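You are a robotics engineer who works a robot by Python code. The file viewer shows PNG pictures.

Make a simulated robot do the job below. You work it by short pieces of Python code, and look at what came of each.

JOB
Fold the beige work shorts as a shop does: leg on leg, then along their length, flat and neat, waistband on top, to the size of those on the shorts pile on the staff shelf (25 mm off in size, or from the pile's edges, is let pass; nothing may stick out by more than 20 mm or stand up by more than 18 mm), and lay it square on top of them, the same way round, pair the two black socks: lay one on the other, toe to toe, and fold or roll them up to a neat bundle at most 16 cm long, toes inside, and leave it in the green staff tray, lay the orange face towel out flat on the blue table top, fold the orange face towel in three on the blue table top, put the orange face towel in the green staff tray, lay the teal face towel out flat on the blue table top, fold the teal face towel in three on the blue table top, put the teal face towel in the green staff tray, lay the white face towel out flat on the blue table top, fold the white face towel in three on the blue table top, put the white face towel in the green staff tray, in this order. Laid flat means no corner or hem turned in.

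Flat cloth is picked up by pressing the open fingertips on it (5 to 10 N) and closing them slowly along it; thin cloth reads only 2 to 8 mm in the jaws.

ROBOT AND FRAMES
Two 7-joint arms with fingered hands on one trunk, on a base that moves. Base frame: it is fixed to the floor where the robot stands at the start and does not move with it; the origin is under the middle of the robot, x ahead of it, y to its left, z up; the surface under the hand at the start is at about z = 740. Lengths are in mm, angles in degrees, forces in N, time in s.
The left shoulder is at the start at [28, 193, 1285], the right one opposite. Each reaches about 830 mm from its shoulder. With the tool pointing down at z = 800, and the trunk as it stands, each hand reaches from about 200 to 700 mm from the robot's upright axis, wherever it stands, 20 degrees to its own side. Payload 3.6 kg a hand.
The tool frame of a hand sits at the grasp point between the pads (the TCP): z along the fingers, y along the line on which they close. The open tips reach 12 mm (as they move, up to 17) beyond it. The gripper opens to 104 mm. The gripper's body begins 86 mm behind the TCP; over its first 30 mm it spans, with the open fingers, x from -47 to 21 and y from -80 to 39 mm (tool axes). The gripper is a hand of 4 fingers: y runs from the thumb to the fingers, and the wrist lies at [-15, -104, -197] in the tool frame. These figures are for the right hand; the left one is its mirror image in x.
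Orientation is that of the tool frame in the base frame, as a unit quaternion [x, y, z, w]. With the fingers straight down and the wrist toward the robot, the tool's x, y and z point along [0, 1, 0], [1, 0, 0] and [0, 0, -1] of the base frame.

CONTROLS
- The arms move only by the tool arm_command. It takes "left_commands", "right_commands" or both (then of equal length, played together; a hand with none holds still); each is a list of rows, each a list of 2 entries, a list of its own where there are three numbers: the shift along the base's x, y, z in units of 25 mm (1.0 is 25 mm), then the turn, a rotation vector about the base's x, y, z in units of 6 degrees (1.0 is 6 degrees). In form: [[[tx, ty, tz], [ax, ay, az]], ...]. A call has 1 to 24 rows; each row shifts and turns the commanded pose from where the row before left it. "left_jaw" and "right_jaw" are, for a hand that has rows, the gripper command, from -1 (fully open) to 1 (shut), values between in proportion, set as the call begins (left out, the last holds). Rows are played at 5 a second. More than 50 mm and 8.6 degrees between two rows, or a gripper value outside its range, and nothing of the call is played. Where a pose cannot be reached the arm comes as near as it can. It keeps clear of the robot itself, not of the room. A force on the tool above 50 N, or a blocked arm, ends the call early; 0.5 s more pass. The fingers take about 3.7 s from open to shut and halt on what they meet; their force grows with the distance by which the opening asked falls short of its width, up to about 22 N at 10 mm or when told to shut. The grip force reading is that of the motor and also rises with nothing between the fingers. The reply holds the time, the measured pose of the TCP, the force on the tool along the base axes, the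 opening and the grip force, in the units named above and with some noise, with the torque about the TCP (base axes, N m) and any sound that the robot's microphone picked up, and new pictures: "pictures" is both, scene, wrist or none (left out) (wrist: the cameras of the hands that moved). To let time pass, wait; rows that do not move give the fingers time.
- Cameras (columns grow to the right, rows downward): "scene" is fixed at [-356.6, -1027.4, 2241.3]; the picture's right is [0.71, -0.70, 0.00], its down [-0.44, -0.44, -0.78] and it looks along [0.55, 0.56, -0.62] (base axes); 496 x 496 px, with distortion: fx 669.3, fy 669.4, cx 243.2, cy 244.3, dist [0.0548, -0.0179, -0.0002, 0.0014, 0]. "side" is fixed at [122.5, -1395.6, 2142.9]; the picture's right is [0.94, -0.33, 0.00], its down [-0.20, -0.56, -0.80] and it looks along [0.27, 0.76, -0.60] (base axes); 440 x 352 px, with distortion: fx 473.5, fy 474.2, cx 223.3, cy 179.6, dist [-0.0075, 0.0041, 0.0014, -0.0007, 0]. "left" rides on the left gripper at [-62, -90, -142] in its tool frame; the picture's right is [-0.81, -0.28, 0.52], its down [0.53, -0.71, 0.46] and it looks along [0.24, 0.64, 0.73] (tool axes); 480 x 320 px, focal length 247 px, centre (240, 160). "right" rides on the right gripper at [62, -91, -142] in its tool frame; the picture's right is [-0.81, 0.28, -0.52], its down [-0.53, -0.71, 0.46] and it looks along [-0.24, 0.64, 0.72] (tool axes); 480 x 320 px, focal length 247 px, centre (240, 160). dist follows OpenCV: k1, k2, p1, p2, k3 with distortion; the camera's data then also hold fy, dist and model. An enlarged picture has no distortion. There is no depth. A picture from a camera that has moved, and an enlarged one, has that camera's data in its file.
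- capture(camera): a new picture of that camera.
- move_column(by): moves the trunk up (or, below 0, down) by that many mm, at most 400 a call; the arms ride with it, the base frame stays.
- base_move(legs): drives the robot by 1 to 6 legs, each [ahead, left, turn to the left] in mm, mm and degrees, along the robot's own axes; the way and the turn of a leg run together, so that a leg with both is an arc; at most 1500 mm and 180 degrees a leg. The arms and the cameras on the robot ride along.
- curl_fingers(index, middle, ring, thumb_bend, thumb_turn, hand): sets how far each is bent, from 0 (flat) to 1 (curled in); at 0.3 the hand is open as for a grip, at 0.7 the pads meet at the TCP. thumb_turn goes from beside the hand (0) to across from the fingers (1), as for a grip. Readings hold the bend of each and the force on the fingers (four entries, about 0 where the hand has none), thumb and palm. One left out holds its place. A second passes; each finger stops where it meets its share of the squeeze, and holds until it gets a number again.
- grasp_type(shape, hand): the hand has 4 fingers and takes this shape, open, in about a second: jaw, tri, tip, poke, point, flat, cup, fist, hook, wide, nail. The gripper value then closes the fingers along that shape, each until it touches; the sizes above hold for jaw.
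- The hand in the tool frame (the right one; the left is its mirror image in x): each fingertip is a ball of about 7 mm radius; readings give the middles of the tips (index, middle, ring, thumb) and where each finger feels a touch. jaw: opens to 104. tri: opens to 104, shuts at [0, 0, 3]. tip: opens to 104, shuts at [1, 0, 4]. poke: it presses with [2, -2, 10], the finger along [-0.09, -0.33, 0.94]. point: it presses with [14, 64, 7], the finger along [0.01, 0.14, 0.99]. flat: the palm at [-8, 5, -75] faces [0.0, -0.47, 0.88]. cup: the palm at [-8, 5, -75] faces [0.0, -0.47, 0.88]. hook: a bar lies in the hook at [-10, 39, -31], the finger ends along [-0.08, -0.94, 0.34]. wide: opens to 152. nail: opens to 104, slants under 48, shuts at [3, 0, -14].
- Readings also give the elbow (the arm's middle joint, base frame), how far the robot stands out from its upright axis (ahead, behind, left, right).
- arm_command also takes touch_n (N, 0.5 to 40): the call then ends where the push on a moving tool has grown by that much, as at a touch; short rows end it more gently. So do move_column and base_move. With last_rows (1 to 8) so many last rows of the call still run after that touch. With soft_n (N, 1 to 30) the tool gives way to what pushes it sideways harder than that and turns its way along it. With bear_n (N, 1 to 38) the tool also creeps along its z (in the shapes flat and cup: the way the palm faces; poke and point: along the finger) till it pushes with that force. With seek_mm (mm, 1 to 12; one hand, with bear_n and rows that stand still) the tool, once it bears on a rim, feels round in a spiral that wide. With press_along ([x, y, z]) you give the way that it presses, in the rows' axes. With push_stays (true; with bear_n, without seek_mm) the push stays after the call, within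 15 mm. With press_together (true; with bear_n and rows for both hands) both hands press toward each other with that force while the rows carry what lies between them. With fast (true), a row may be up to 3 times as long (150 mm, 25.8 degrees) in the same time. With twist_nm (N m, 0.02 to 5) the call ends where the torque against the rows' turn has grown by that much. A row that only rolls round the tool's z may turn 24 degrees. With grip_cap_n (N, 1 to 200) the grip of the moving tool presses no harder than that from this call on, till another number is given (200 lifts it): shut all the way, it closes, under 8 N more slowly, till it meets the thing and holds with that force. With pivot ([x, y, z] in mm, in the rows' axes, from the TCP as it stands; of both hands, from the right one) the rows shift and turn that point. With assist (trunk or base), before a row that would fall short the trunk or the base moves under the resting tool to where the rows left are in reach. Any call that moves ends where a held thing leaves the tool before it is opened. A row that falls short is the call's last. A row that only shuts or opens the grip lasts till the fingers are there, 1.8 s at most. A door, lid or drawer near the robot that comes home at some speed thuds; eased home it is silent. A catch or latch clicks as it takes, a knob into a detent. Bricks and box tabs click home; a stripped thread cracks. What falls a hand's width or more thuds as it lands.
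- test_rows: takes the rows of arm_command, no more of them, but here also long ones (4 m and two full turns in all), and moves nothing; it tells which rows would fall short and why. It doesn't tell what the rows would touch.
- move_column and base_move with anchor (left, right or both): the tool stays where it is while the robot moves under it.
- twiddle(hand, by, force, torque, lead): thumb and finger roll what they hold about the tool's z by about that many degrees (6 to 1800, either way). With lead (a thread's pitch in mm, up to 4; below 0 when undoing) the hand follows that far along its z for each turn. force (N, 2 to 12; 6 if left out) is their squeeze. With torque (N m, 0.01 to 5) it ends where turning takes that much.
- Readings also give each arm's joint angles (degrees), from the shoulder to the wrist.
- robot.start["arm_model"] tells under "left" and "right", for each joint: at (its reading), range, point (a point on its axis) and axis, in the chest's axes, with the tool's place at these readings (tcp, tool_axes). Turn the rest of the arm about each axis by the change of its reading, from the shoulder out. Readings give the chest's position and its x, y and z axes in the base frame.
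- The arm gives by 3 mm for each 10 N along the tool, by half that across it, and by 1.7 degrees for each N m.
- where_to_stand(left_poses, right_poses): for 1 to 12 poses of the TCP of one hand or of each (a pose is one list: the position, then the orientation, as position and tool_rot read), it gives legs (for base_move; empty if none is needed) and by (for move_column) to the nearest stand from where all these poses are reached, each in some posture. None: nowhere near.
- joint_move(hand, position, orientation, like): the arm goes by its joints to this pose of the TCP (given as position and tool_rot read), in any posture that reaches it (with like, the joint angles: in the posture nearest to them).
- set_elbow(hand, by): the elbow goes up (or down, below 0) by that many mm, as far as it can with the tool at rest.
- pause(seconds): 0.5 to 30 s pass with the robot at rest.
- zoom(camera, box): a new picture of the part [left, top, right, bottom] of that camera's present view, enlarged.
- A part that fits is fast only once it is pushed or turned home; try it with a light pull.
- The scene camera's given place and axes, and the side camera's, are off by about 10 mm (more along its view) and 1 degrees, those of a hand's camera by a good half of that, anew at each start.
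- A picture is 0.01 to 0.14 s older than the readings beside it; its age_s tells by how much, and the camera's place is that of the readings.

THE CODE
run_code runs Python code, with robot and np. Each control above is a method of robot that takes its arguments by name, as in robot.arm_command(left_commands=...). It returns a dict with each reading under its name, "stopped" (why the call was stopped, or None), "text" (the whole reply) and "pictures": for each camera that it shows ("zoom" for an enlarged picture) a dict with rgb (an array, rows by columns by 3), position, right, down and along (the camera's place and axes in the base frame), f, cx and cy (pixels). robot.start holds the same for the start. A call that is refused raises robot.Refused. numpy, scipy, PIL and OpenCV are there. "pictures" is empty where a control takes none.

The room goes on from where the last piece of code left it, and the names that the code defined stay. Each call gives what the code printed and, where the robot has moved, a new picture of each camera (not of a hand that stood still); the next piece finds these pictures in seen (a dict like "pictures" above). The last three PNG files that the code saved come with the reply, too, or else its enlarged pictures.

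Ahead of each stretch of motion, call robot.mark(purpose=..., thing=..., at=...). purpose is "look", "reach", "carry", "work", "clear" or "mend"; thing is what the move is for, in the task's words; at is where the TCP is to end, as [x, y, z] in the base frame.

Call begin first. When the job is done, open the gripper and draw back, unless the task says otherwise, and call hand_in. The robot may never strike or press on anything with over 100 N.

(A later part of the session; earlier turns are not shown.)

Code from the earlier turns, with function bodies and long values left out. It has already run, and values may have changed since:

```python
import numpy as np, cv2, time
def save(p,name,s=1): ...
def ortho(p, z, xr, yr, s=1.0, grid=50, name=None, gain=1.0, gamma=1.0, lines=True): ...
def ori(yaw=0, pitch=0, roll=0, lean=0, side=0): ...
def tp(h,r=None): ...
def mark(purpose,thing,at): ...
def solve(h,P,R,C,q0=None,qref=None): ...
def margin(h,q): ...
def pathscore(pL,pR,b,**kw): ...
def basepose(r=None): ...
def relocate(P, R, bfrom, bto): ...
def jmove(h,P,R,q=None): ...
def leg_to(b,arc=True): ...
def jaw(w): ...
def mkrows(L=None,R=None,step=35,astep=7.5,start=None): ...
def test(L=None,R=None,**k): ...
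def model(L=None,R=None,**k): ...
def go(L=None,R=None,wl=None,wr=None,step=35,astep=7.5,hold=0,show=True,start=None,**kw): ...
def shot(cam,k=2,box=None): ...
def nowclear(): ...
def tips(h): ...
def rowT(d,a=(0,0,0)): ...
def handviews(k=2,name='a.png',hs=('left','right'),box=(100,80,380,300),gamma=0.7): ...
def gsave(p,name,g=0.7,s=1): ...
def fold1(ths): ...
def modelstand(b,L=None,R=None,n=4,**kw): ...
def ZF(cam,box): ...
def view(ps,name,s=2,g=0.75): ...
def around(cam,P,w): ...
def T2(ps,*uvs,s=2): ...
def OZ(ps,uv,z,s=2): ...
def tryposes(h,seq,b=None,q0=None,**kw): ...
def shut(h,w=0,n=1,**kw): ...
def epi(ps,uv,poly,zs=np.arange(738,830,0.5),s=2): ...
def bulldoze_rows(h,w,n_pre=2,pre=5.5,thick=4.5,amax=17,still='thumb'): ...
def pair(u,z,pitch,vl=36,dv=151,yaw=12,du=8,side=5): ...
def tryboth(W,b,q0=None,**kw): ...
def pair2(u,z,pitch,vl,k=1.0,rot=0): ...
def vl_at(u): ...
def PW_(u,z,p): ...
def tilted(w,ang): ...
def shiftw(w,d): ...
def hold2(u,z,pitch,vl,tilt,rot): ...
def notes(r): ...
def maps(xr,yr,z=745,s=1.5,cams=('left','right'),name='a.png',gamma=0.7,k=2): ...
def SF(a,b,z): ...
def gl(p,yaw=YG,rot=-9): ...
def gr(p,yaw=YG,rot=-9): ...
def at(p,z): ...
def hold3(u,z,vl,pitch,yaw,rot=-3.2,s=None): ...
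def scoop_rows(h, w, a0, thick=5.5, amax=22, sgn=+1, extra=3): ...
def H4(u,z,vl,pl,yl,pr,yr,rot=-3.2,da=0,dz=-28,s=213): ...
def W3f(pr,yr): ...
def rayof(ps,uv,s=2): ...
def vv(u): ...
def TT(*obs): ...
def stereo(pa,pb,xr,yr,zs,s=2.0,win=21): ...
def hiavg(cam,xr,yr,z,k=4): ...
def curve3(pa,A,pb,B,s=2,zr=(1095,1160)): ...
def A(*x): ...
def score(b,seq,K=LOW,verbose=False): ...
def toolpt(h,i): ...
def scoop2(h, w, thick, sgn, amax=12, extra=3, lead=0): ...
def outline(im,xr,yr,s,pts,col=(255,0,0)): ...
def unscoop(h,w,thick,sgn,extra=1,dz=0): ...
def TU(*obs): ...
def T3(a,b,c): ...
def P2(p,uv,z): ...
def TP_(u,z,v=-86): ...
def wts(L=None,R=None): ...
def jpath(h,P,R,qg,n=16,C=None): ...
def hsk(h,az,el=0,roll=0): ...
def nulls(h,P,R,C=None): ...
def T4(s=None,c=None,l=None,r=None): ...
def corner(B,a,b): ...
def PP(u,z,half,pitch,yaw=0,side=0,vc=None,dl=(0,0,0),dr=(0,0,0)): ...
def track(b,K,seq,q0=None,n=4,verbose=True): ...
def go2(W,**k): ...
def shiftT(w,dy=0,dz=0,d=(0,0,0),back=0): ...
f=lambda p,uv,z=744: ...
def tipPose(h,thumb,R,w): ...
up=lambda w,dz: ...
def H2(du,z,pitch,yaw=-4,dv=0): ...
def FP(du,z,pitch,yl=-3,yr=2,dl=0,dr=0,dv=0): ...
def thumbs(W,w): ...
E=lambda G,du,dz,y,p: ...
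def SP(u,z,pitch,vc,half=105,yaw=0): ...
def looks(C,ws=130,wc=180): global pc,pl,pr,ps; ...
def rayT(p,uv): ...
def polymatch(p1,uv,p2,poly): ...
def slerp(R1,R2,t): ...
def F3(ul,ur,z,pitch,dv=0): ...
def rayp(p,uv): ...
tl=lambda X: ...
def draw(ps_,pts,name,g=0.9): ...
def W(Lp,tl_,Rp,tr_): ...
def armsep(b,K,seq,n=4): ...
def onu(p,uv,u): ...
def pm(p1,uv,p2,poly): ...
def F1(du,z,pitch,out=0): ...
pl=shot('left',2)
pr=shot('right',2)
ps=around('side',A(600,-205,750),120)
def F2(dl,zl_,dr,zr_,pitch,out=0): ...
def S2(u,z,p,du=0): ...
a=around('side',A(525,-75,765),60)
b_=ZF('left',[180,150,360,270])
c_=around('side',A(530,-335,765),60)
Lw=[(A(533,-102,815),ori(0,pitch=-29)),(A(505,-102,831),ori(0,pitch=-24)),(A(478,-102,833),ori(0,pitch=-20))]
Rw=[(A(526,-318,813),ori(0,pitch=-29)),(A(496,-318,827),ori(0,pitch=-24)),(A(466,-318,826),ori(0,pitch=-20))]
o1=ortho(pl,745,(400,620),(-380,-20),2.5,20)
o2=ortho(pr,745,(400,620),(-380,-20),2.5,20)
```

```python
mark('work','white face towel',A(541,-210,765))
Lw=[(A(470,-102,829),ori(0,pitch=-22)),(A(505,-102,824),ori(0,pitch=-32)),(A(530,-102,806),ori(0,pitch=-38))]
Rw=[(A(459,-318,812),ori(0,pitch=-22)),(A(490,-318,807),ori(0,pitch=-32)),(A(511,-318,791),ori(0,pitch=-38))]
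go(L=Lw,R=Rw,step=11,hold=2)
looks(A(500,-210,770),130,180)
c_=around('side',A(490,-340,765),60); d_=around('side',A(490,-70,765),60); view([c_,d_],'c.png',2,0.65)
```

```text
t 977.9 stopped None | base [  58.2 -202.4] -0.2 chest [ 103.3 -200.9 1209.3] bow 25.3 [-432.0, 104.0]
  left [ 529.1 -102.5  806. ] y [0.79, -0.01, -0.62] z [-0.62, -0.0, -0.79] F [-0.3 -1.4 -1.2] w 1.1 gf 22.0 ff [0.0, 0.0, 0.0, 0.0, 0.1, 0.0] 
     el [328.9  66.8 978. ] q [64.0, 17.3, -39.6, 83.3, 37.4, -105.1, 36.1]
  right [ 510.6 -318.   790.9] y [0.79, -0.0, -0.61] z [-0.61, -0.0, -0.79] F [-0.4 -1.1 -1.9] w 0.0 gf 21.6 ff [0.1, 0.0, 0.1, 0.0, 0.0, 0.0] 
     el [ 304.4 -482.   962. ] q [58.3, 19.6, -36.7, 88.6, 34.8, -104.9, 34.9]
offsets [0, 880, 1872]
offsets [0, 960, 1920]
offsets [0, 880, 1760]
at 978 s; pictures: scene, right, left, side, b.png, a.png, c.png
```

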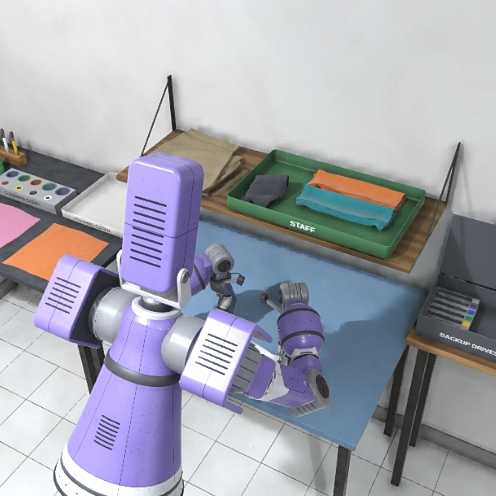

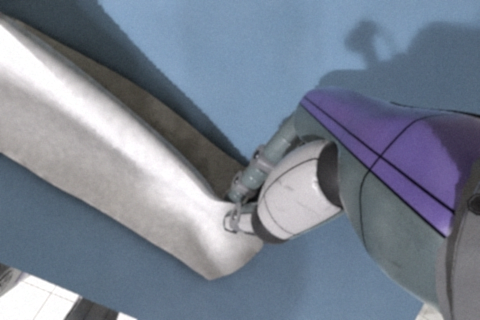

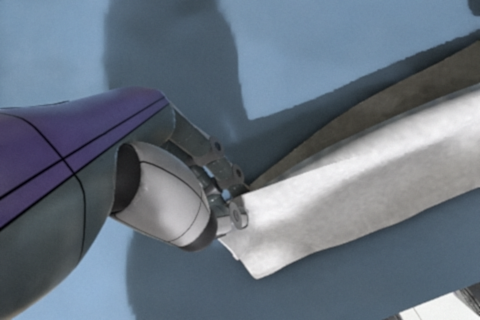

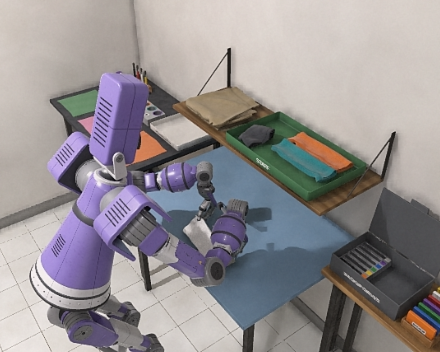

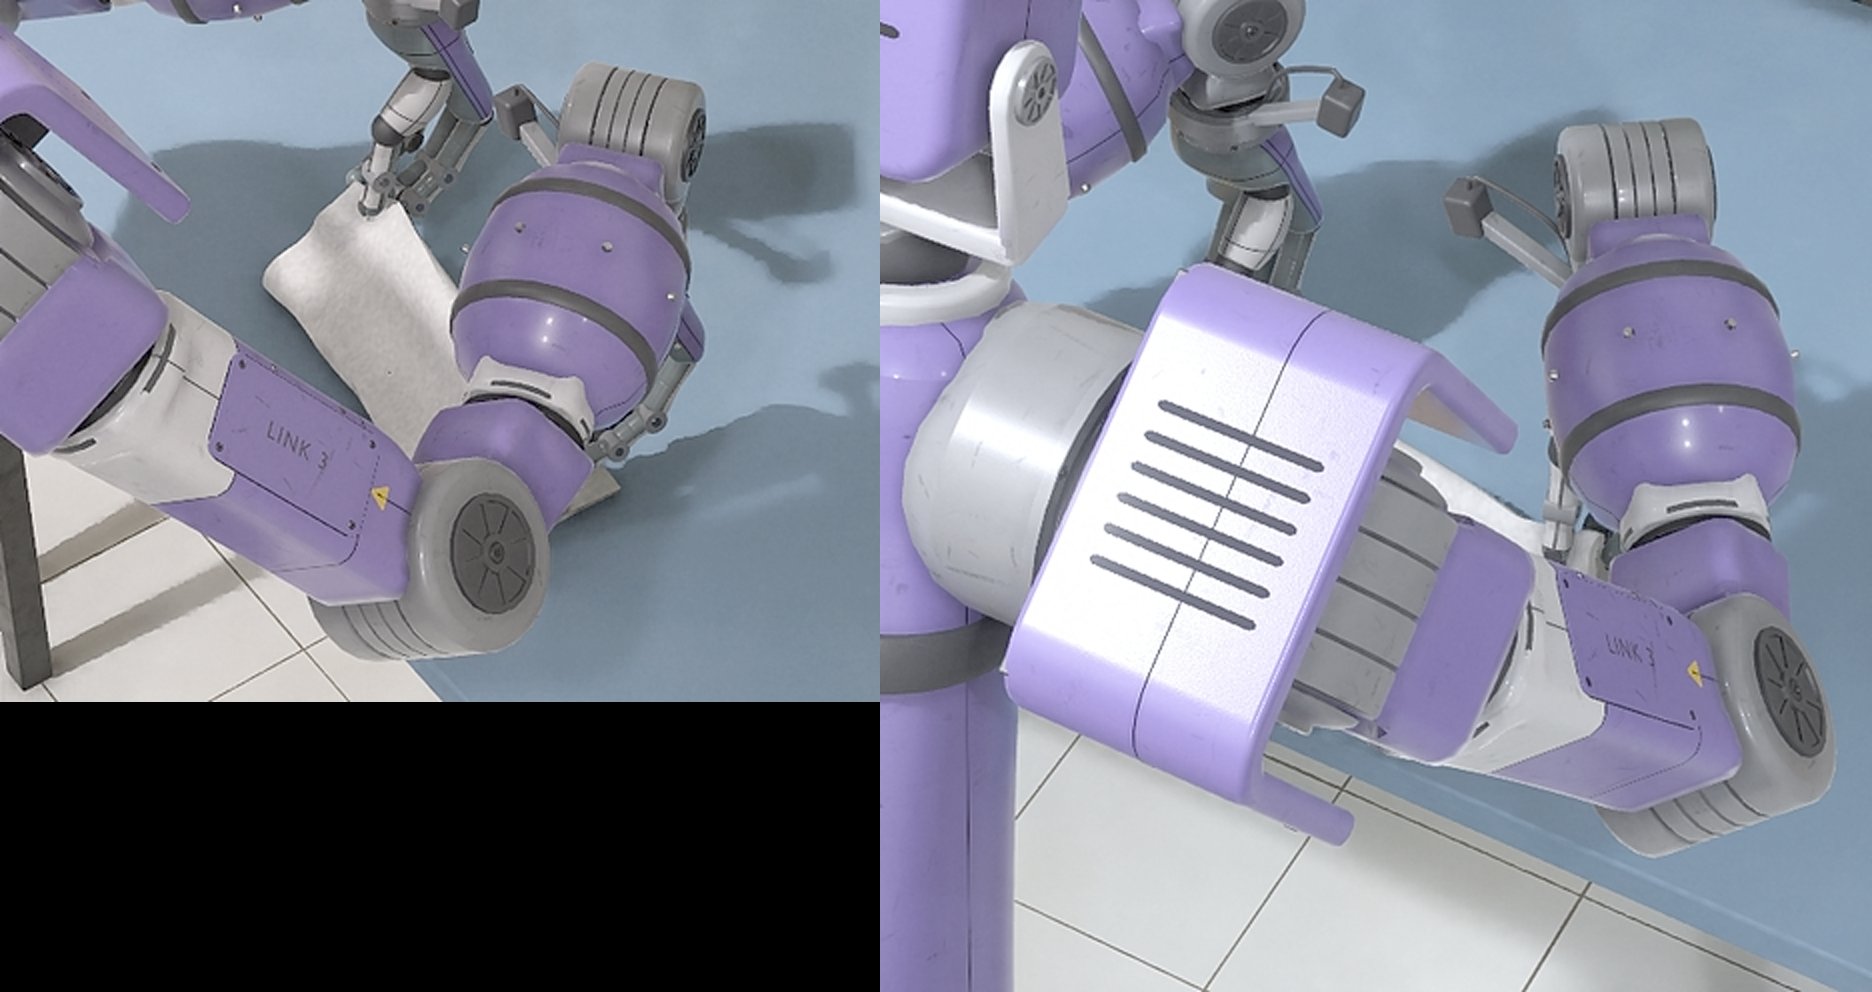

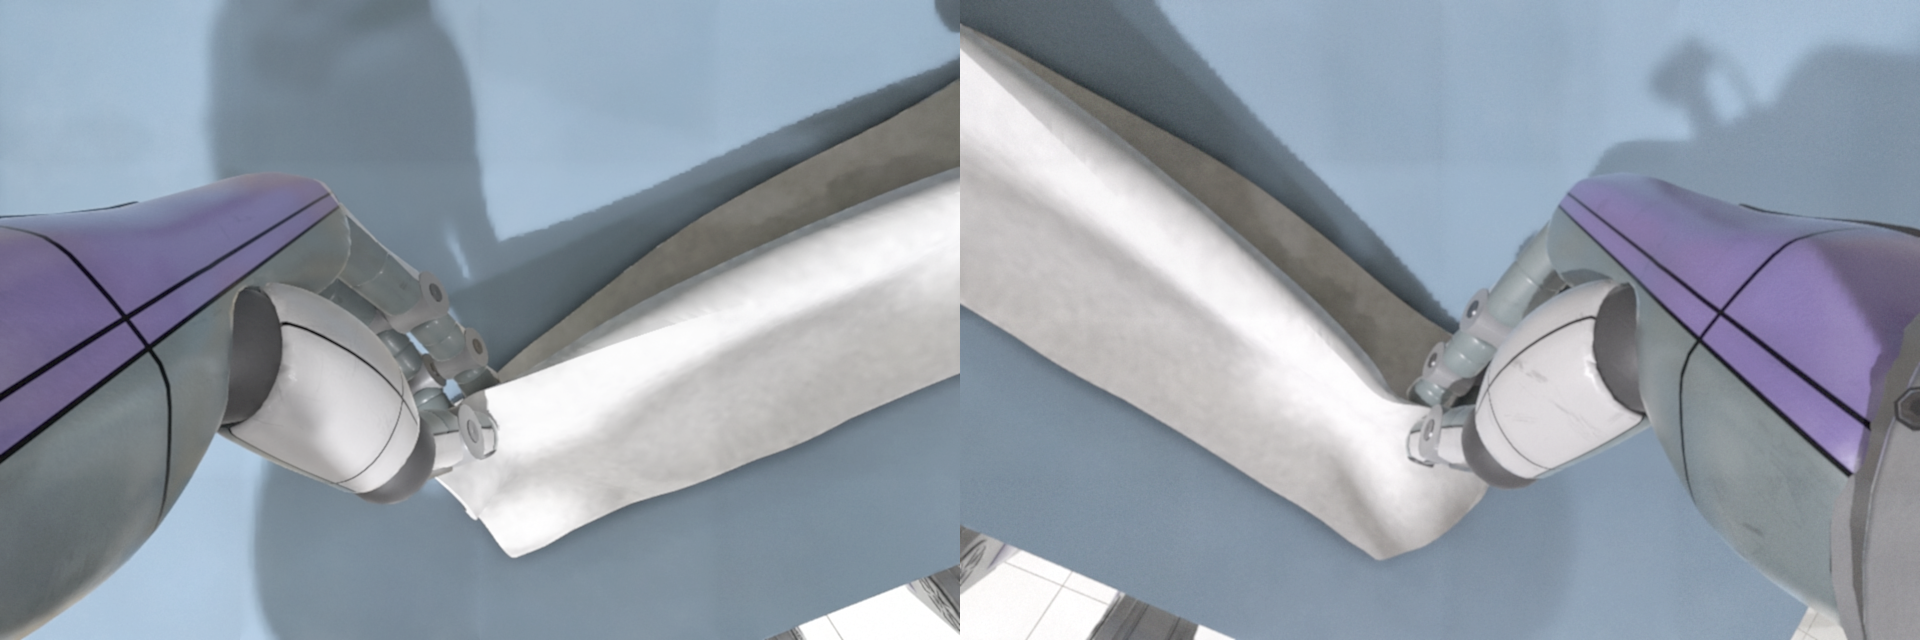

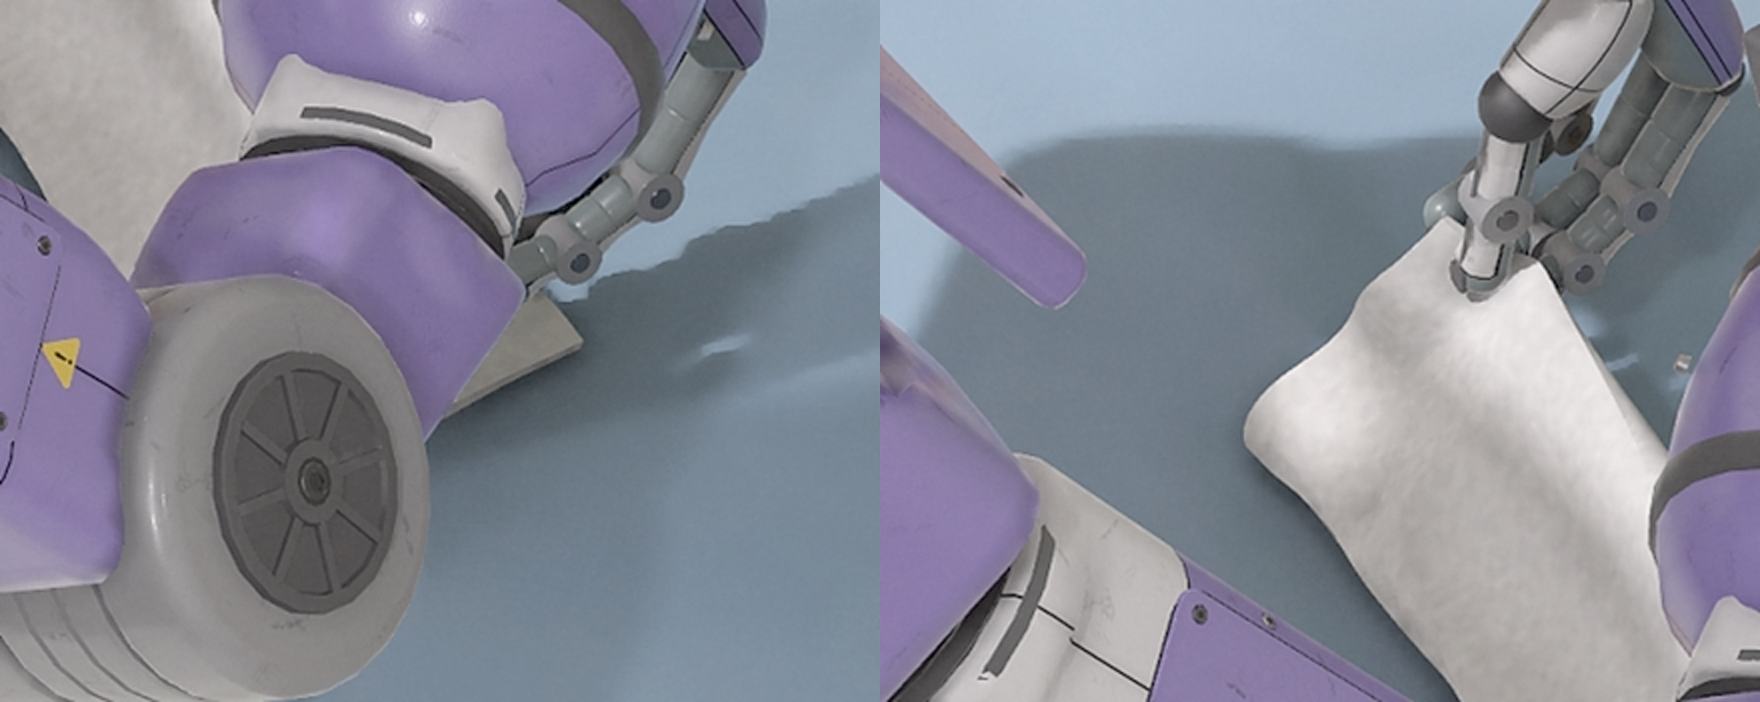

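```python
o1=ortho(pl,748,(400,620),(-380,-20),2.5,20); o2=ortho(pr,748,(400,620),(-380,-20),2.5,20)
save(np.vstack([o1,o2]),'a.png')
print(f(c_,(581/2,342/2),744), f(d_,((1245-880)/2,430/2),750))
```

```text
[ 534.9 -341.2  744. ] [460.2 -67.6 750. ]
at 978 s; pictures: a.png
```

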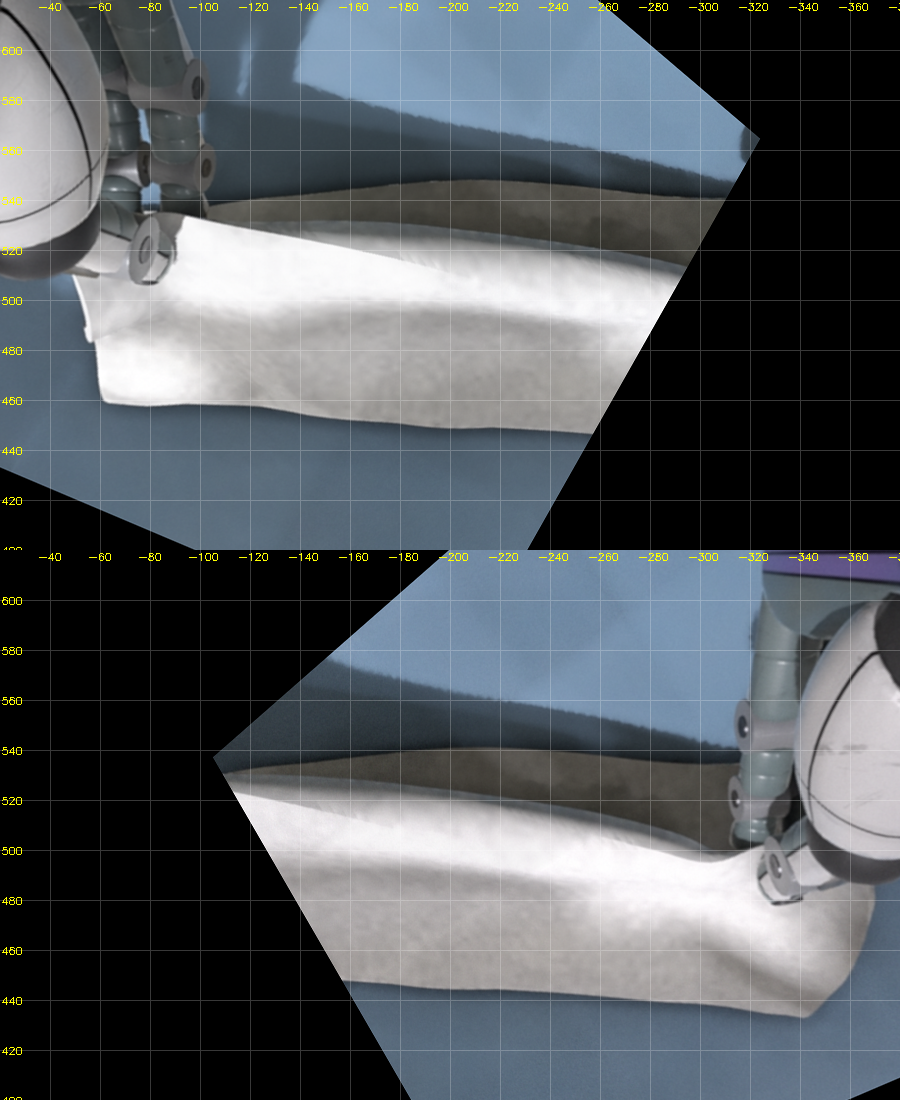

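```python
Lw=[(A(543,-102,787),ori(0,pitch=-42)),(A(550,-102,765),ori(0,pitch=-44))]
Rw=[(A(524,-318,780),ori(0,pitch=-42)),(A(533,-318,765),ori(0,pitch=-44))]
go(L=Lw,R=Rw,step=9,hold=2)
looks(A(500,-210,770),130,180)
o1=ortho(pl,750,(400,620),(-380,-20),2.5,20); o2=ortho(pr,750,(400,620),(-380,-20),2.5,20)
save(np.vstack([o1,o2]),'c.png')
```

```text
t 979.6 stopped None | base [  58.2 -202.4] -0.2 chest [ 103.5 -200.8 1209.3] bow 25.3 [-432.0, 104.0]
  left [ 550.9 -101.4  765.4] y [0.72, 0.0, -0.69] z [-0.69, 0.01, -0.72] F [-0.6 -1.5 -1.3] w 1.1 gf 22.6 ff [0.0, 0.0, 0.0, 0.0, 0.0, 0.0] 
     el [349.9  36.3 991. ] q [68.7, 11.7, -41.3, 62.7, 37.1, -98.7, 28.9]
  right [ 533.3 -318.1  764.9] y [0.72, -0.0, -0.7] z [-0.7, -0.0, -0.72] F [-0.5 -1.3 -1.9] w 0.0 gf 22.1 ff [0.1, 0.1, 0.0, 0.0, 0.0, 0.0] 
     el [ 332.8 -454.1  977. ] q [64.4, 14.5, -37.8, 69.4, 36.1, -101.5, 28.5]
offsets [0, 880, 1872]
offsets [0, 960, 1920]
at 980 s; pictures: scene, right, left, side, b.png, a.png, c.png
```

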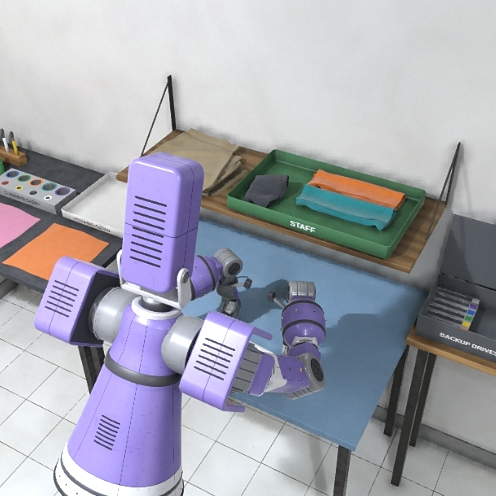

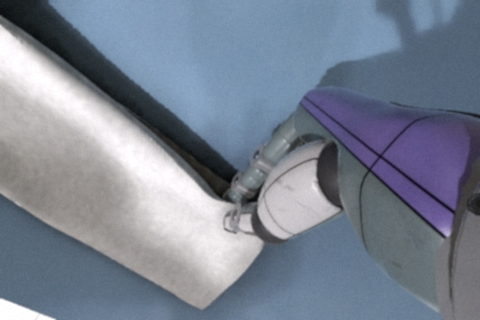

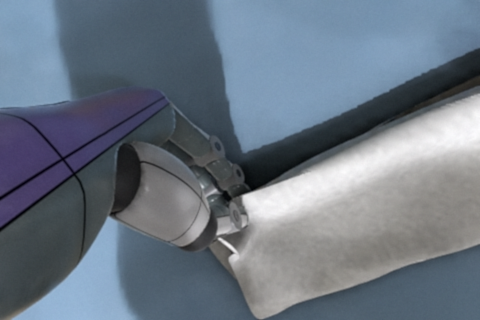

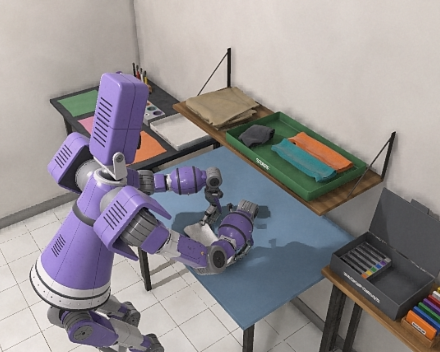

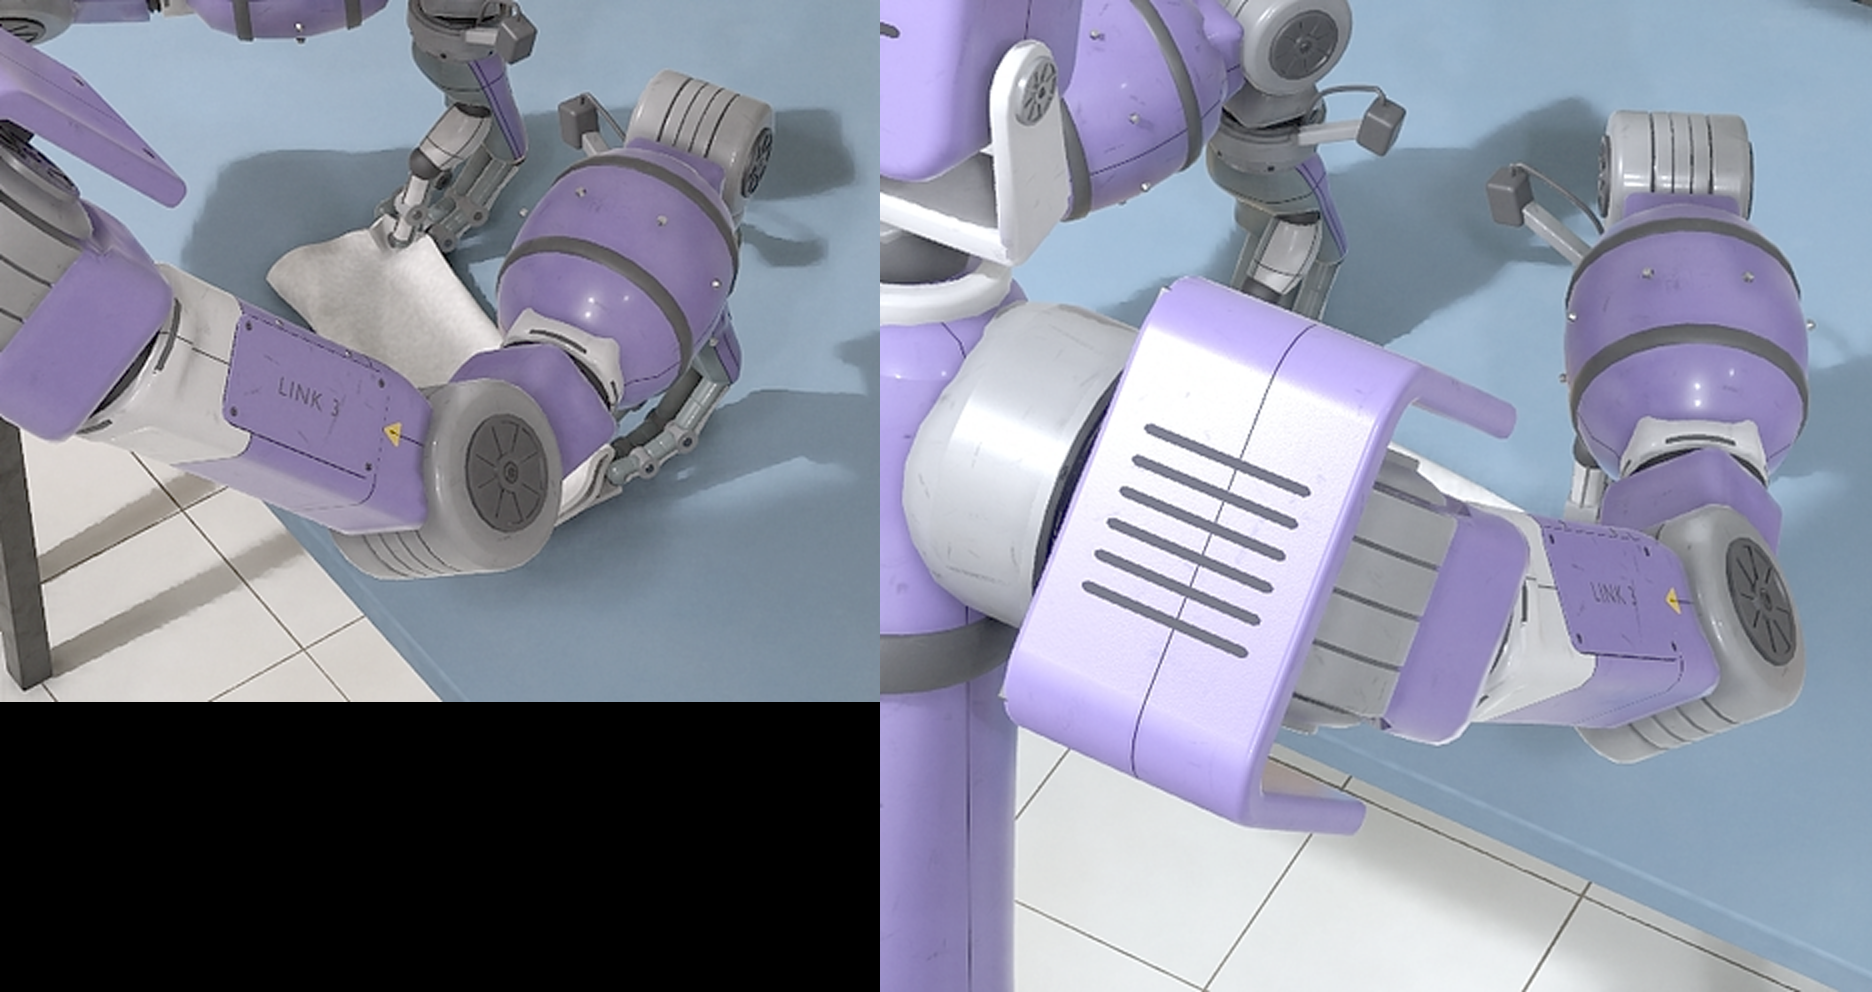

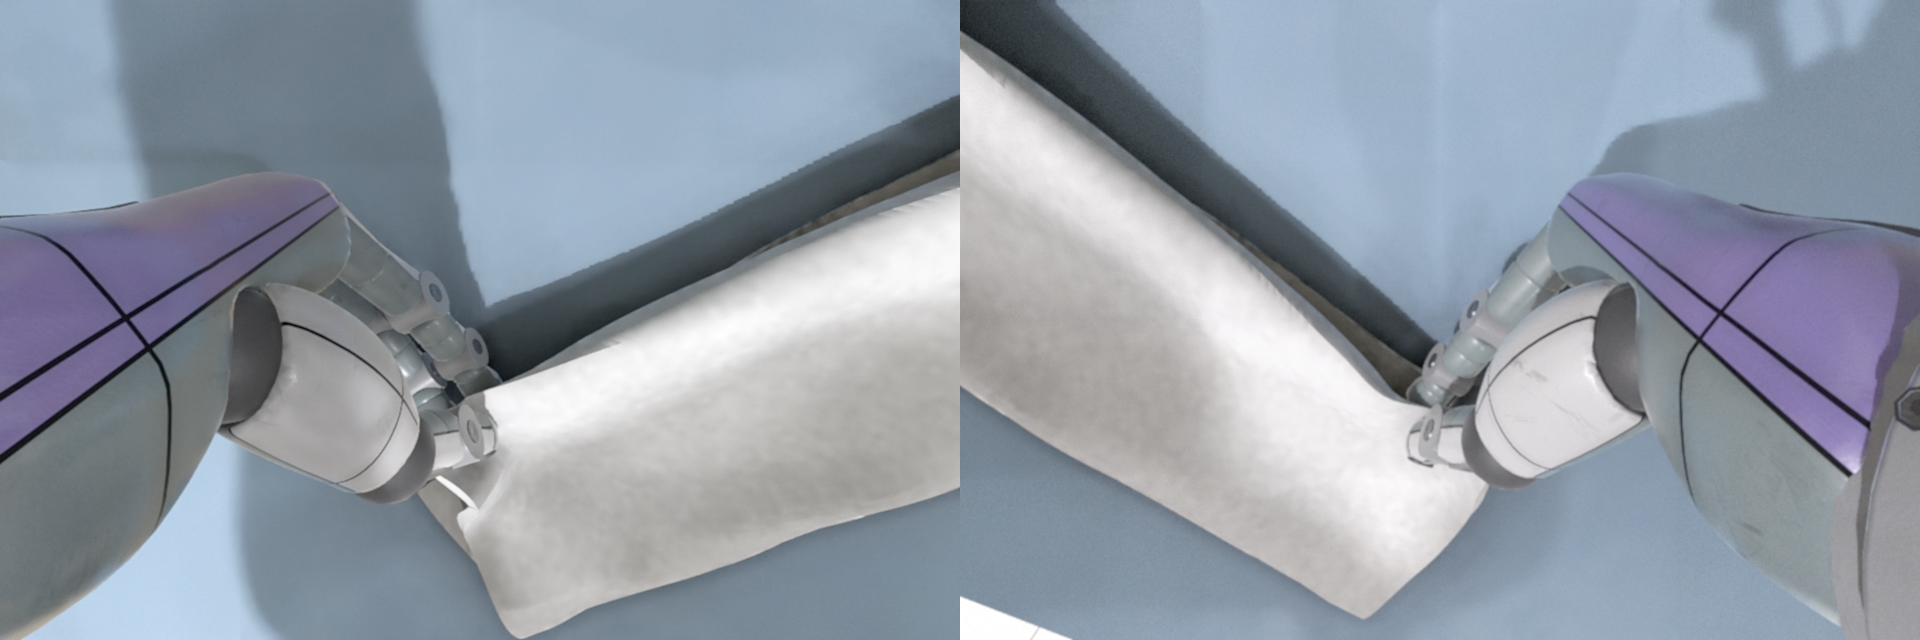

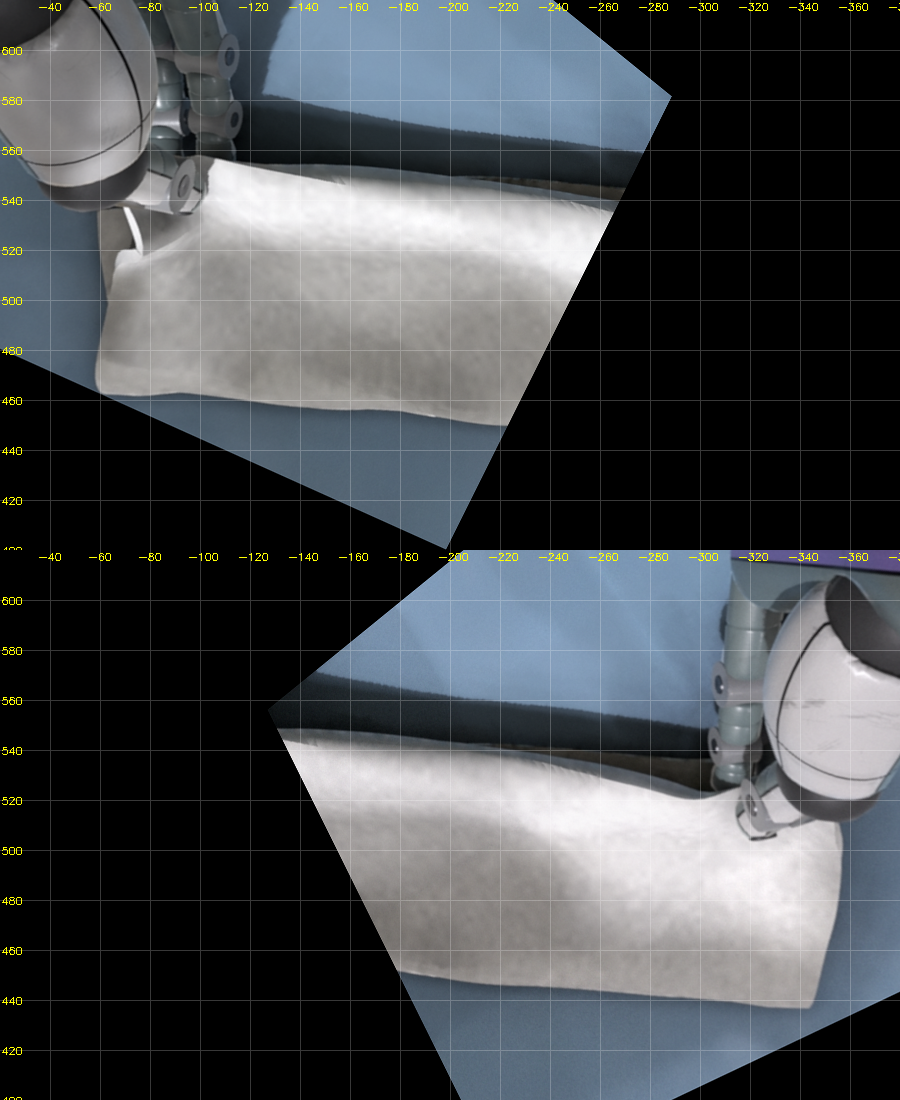

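```python
mark('clear','white face towel',A(570,-210,770))
w0=(tp('left'),tp('right'))
w0=((w0[0][0]+A(3,0,0),w0[0][1]),(w0[1][0]+A(3,0,0),w0[1][1]))
w1=shiftT(w0,dy=-10)
go2([w1],wl=26,wr=26,step=3.5,hold=1,show=False)
w2=shiftT(w1,d=(32,0,-2))
go2([w2],step=9,hold=1)
looks(A(500,-210,770),130,180)
```

```text
t 982.1 stopped None | base [  58.2 -202.4] -0.2 chest [ 103.5 -200.8 1209.2] bow 25.3 [-432.0, 104.0]
  left [ 578.4 -101.4  770.5] y [0.72, 0.0, -0.69] z [-0.69, 0.01, -0.72] F [-0.3 -1.1 -1.5] w 27.4 gf 0.1 ff [0.0, 0.0, 0.1, 0.0, 0.1, 0.0] 
     el [ 371.3   17.2 1013. ] q [74.3, 8.2, -41.2, 51.2, 36.9, -95.6, 24.7]
  right [ 561.2 -318.   769.6] y [0.72, -0.0, -0.7] z [-0.7, -0.0, -0.72] F [-0.7 -1.5 -2.3] w 27.2 gf 0.0 ff [0.0, 0.1, 0.0, 0.0, 0.0, 0.1] 
     el [ 354.2 -438.7  996. ] q [69.7, 11.5, -37.9, 59.4, 35.8, -99.0, 24.9]
offsets [0, 880, 1872]
offsets [0, 960, 1920]
at 982 s; pictures: scene, right, left, side, b.png, a.png
```

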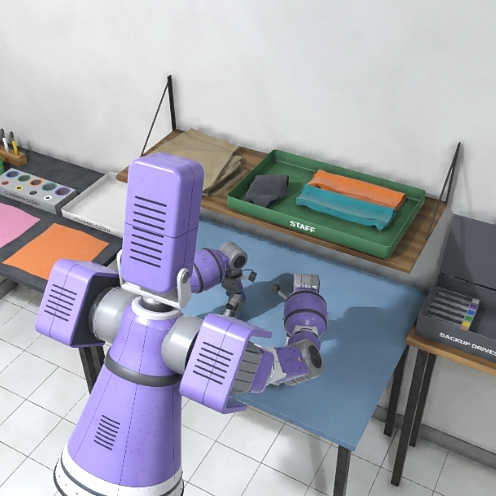

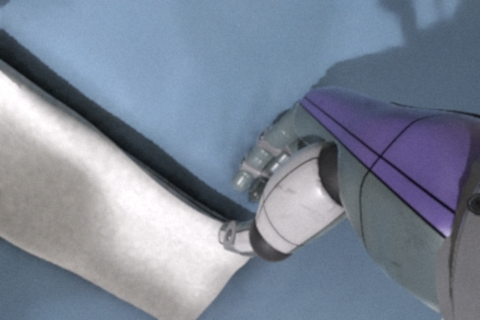

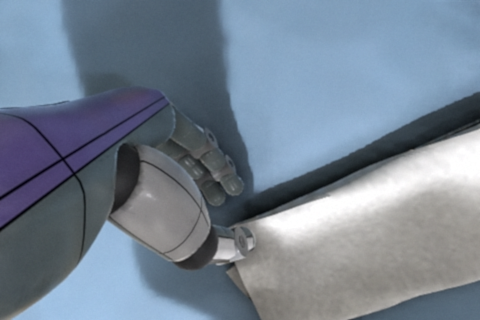

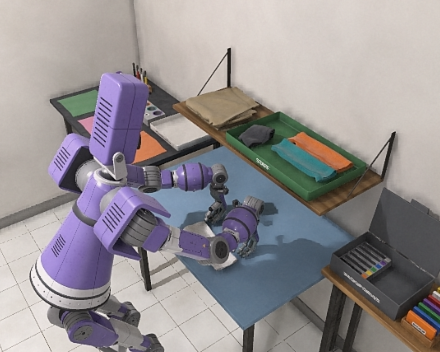

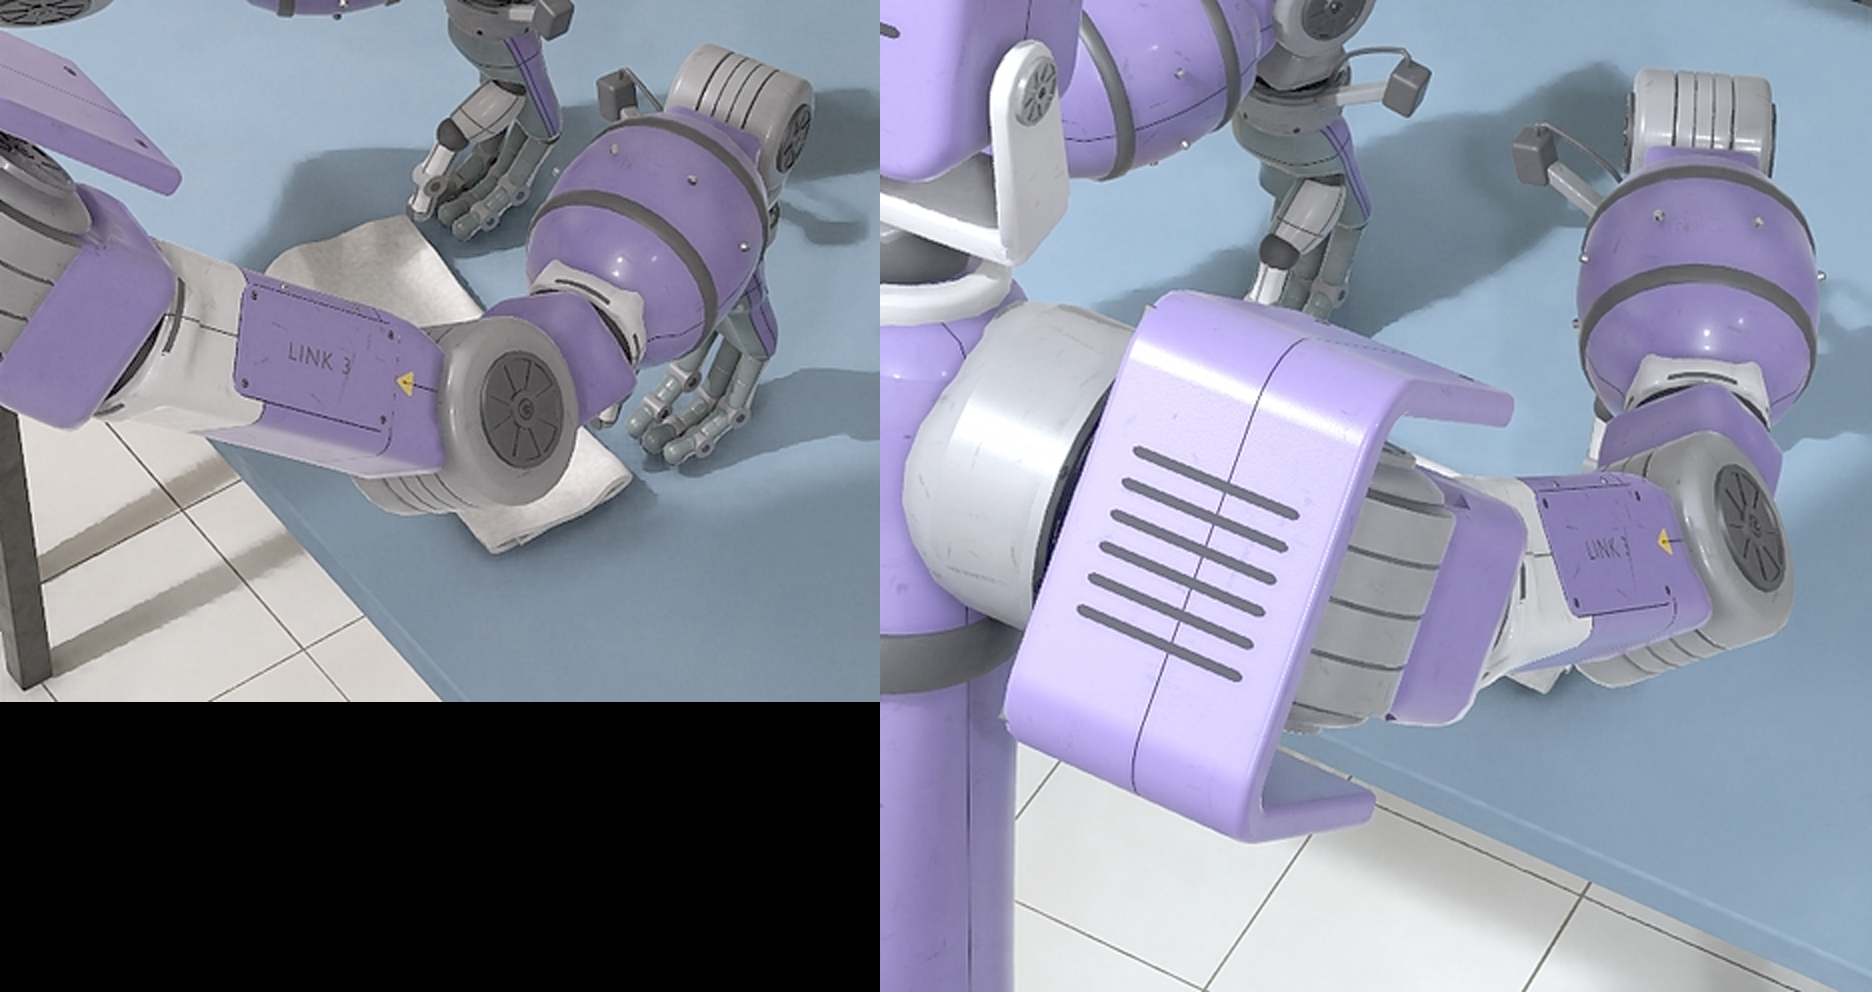

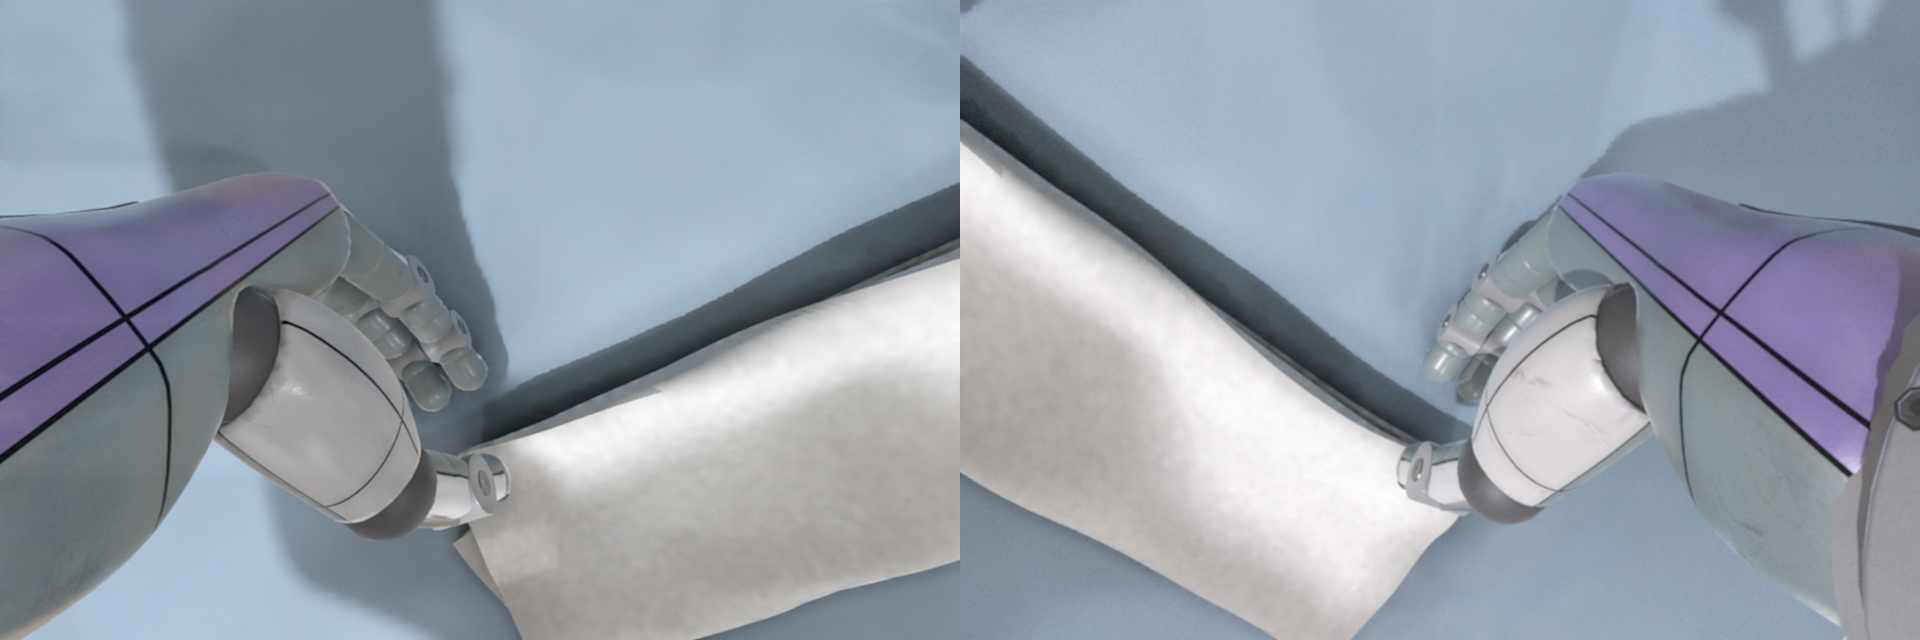

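```python
c_=around('side',A(485,-345,750),36); d_=around('scene',A(450,-345,750),50); view([c_,d_],'c.png',2,0.8)
o1=ortho(pl,752,(400,620),(-380,-20),2.5,20); o2=ortho(pr,752,(400,620),(-380,-20),2.5,20)
save(np.vstack([o1,o2]),'a.png')
```

```text
offsets [0, 880, 1872]
at 982 s; pictures: c.png, a.png
```

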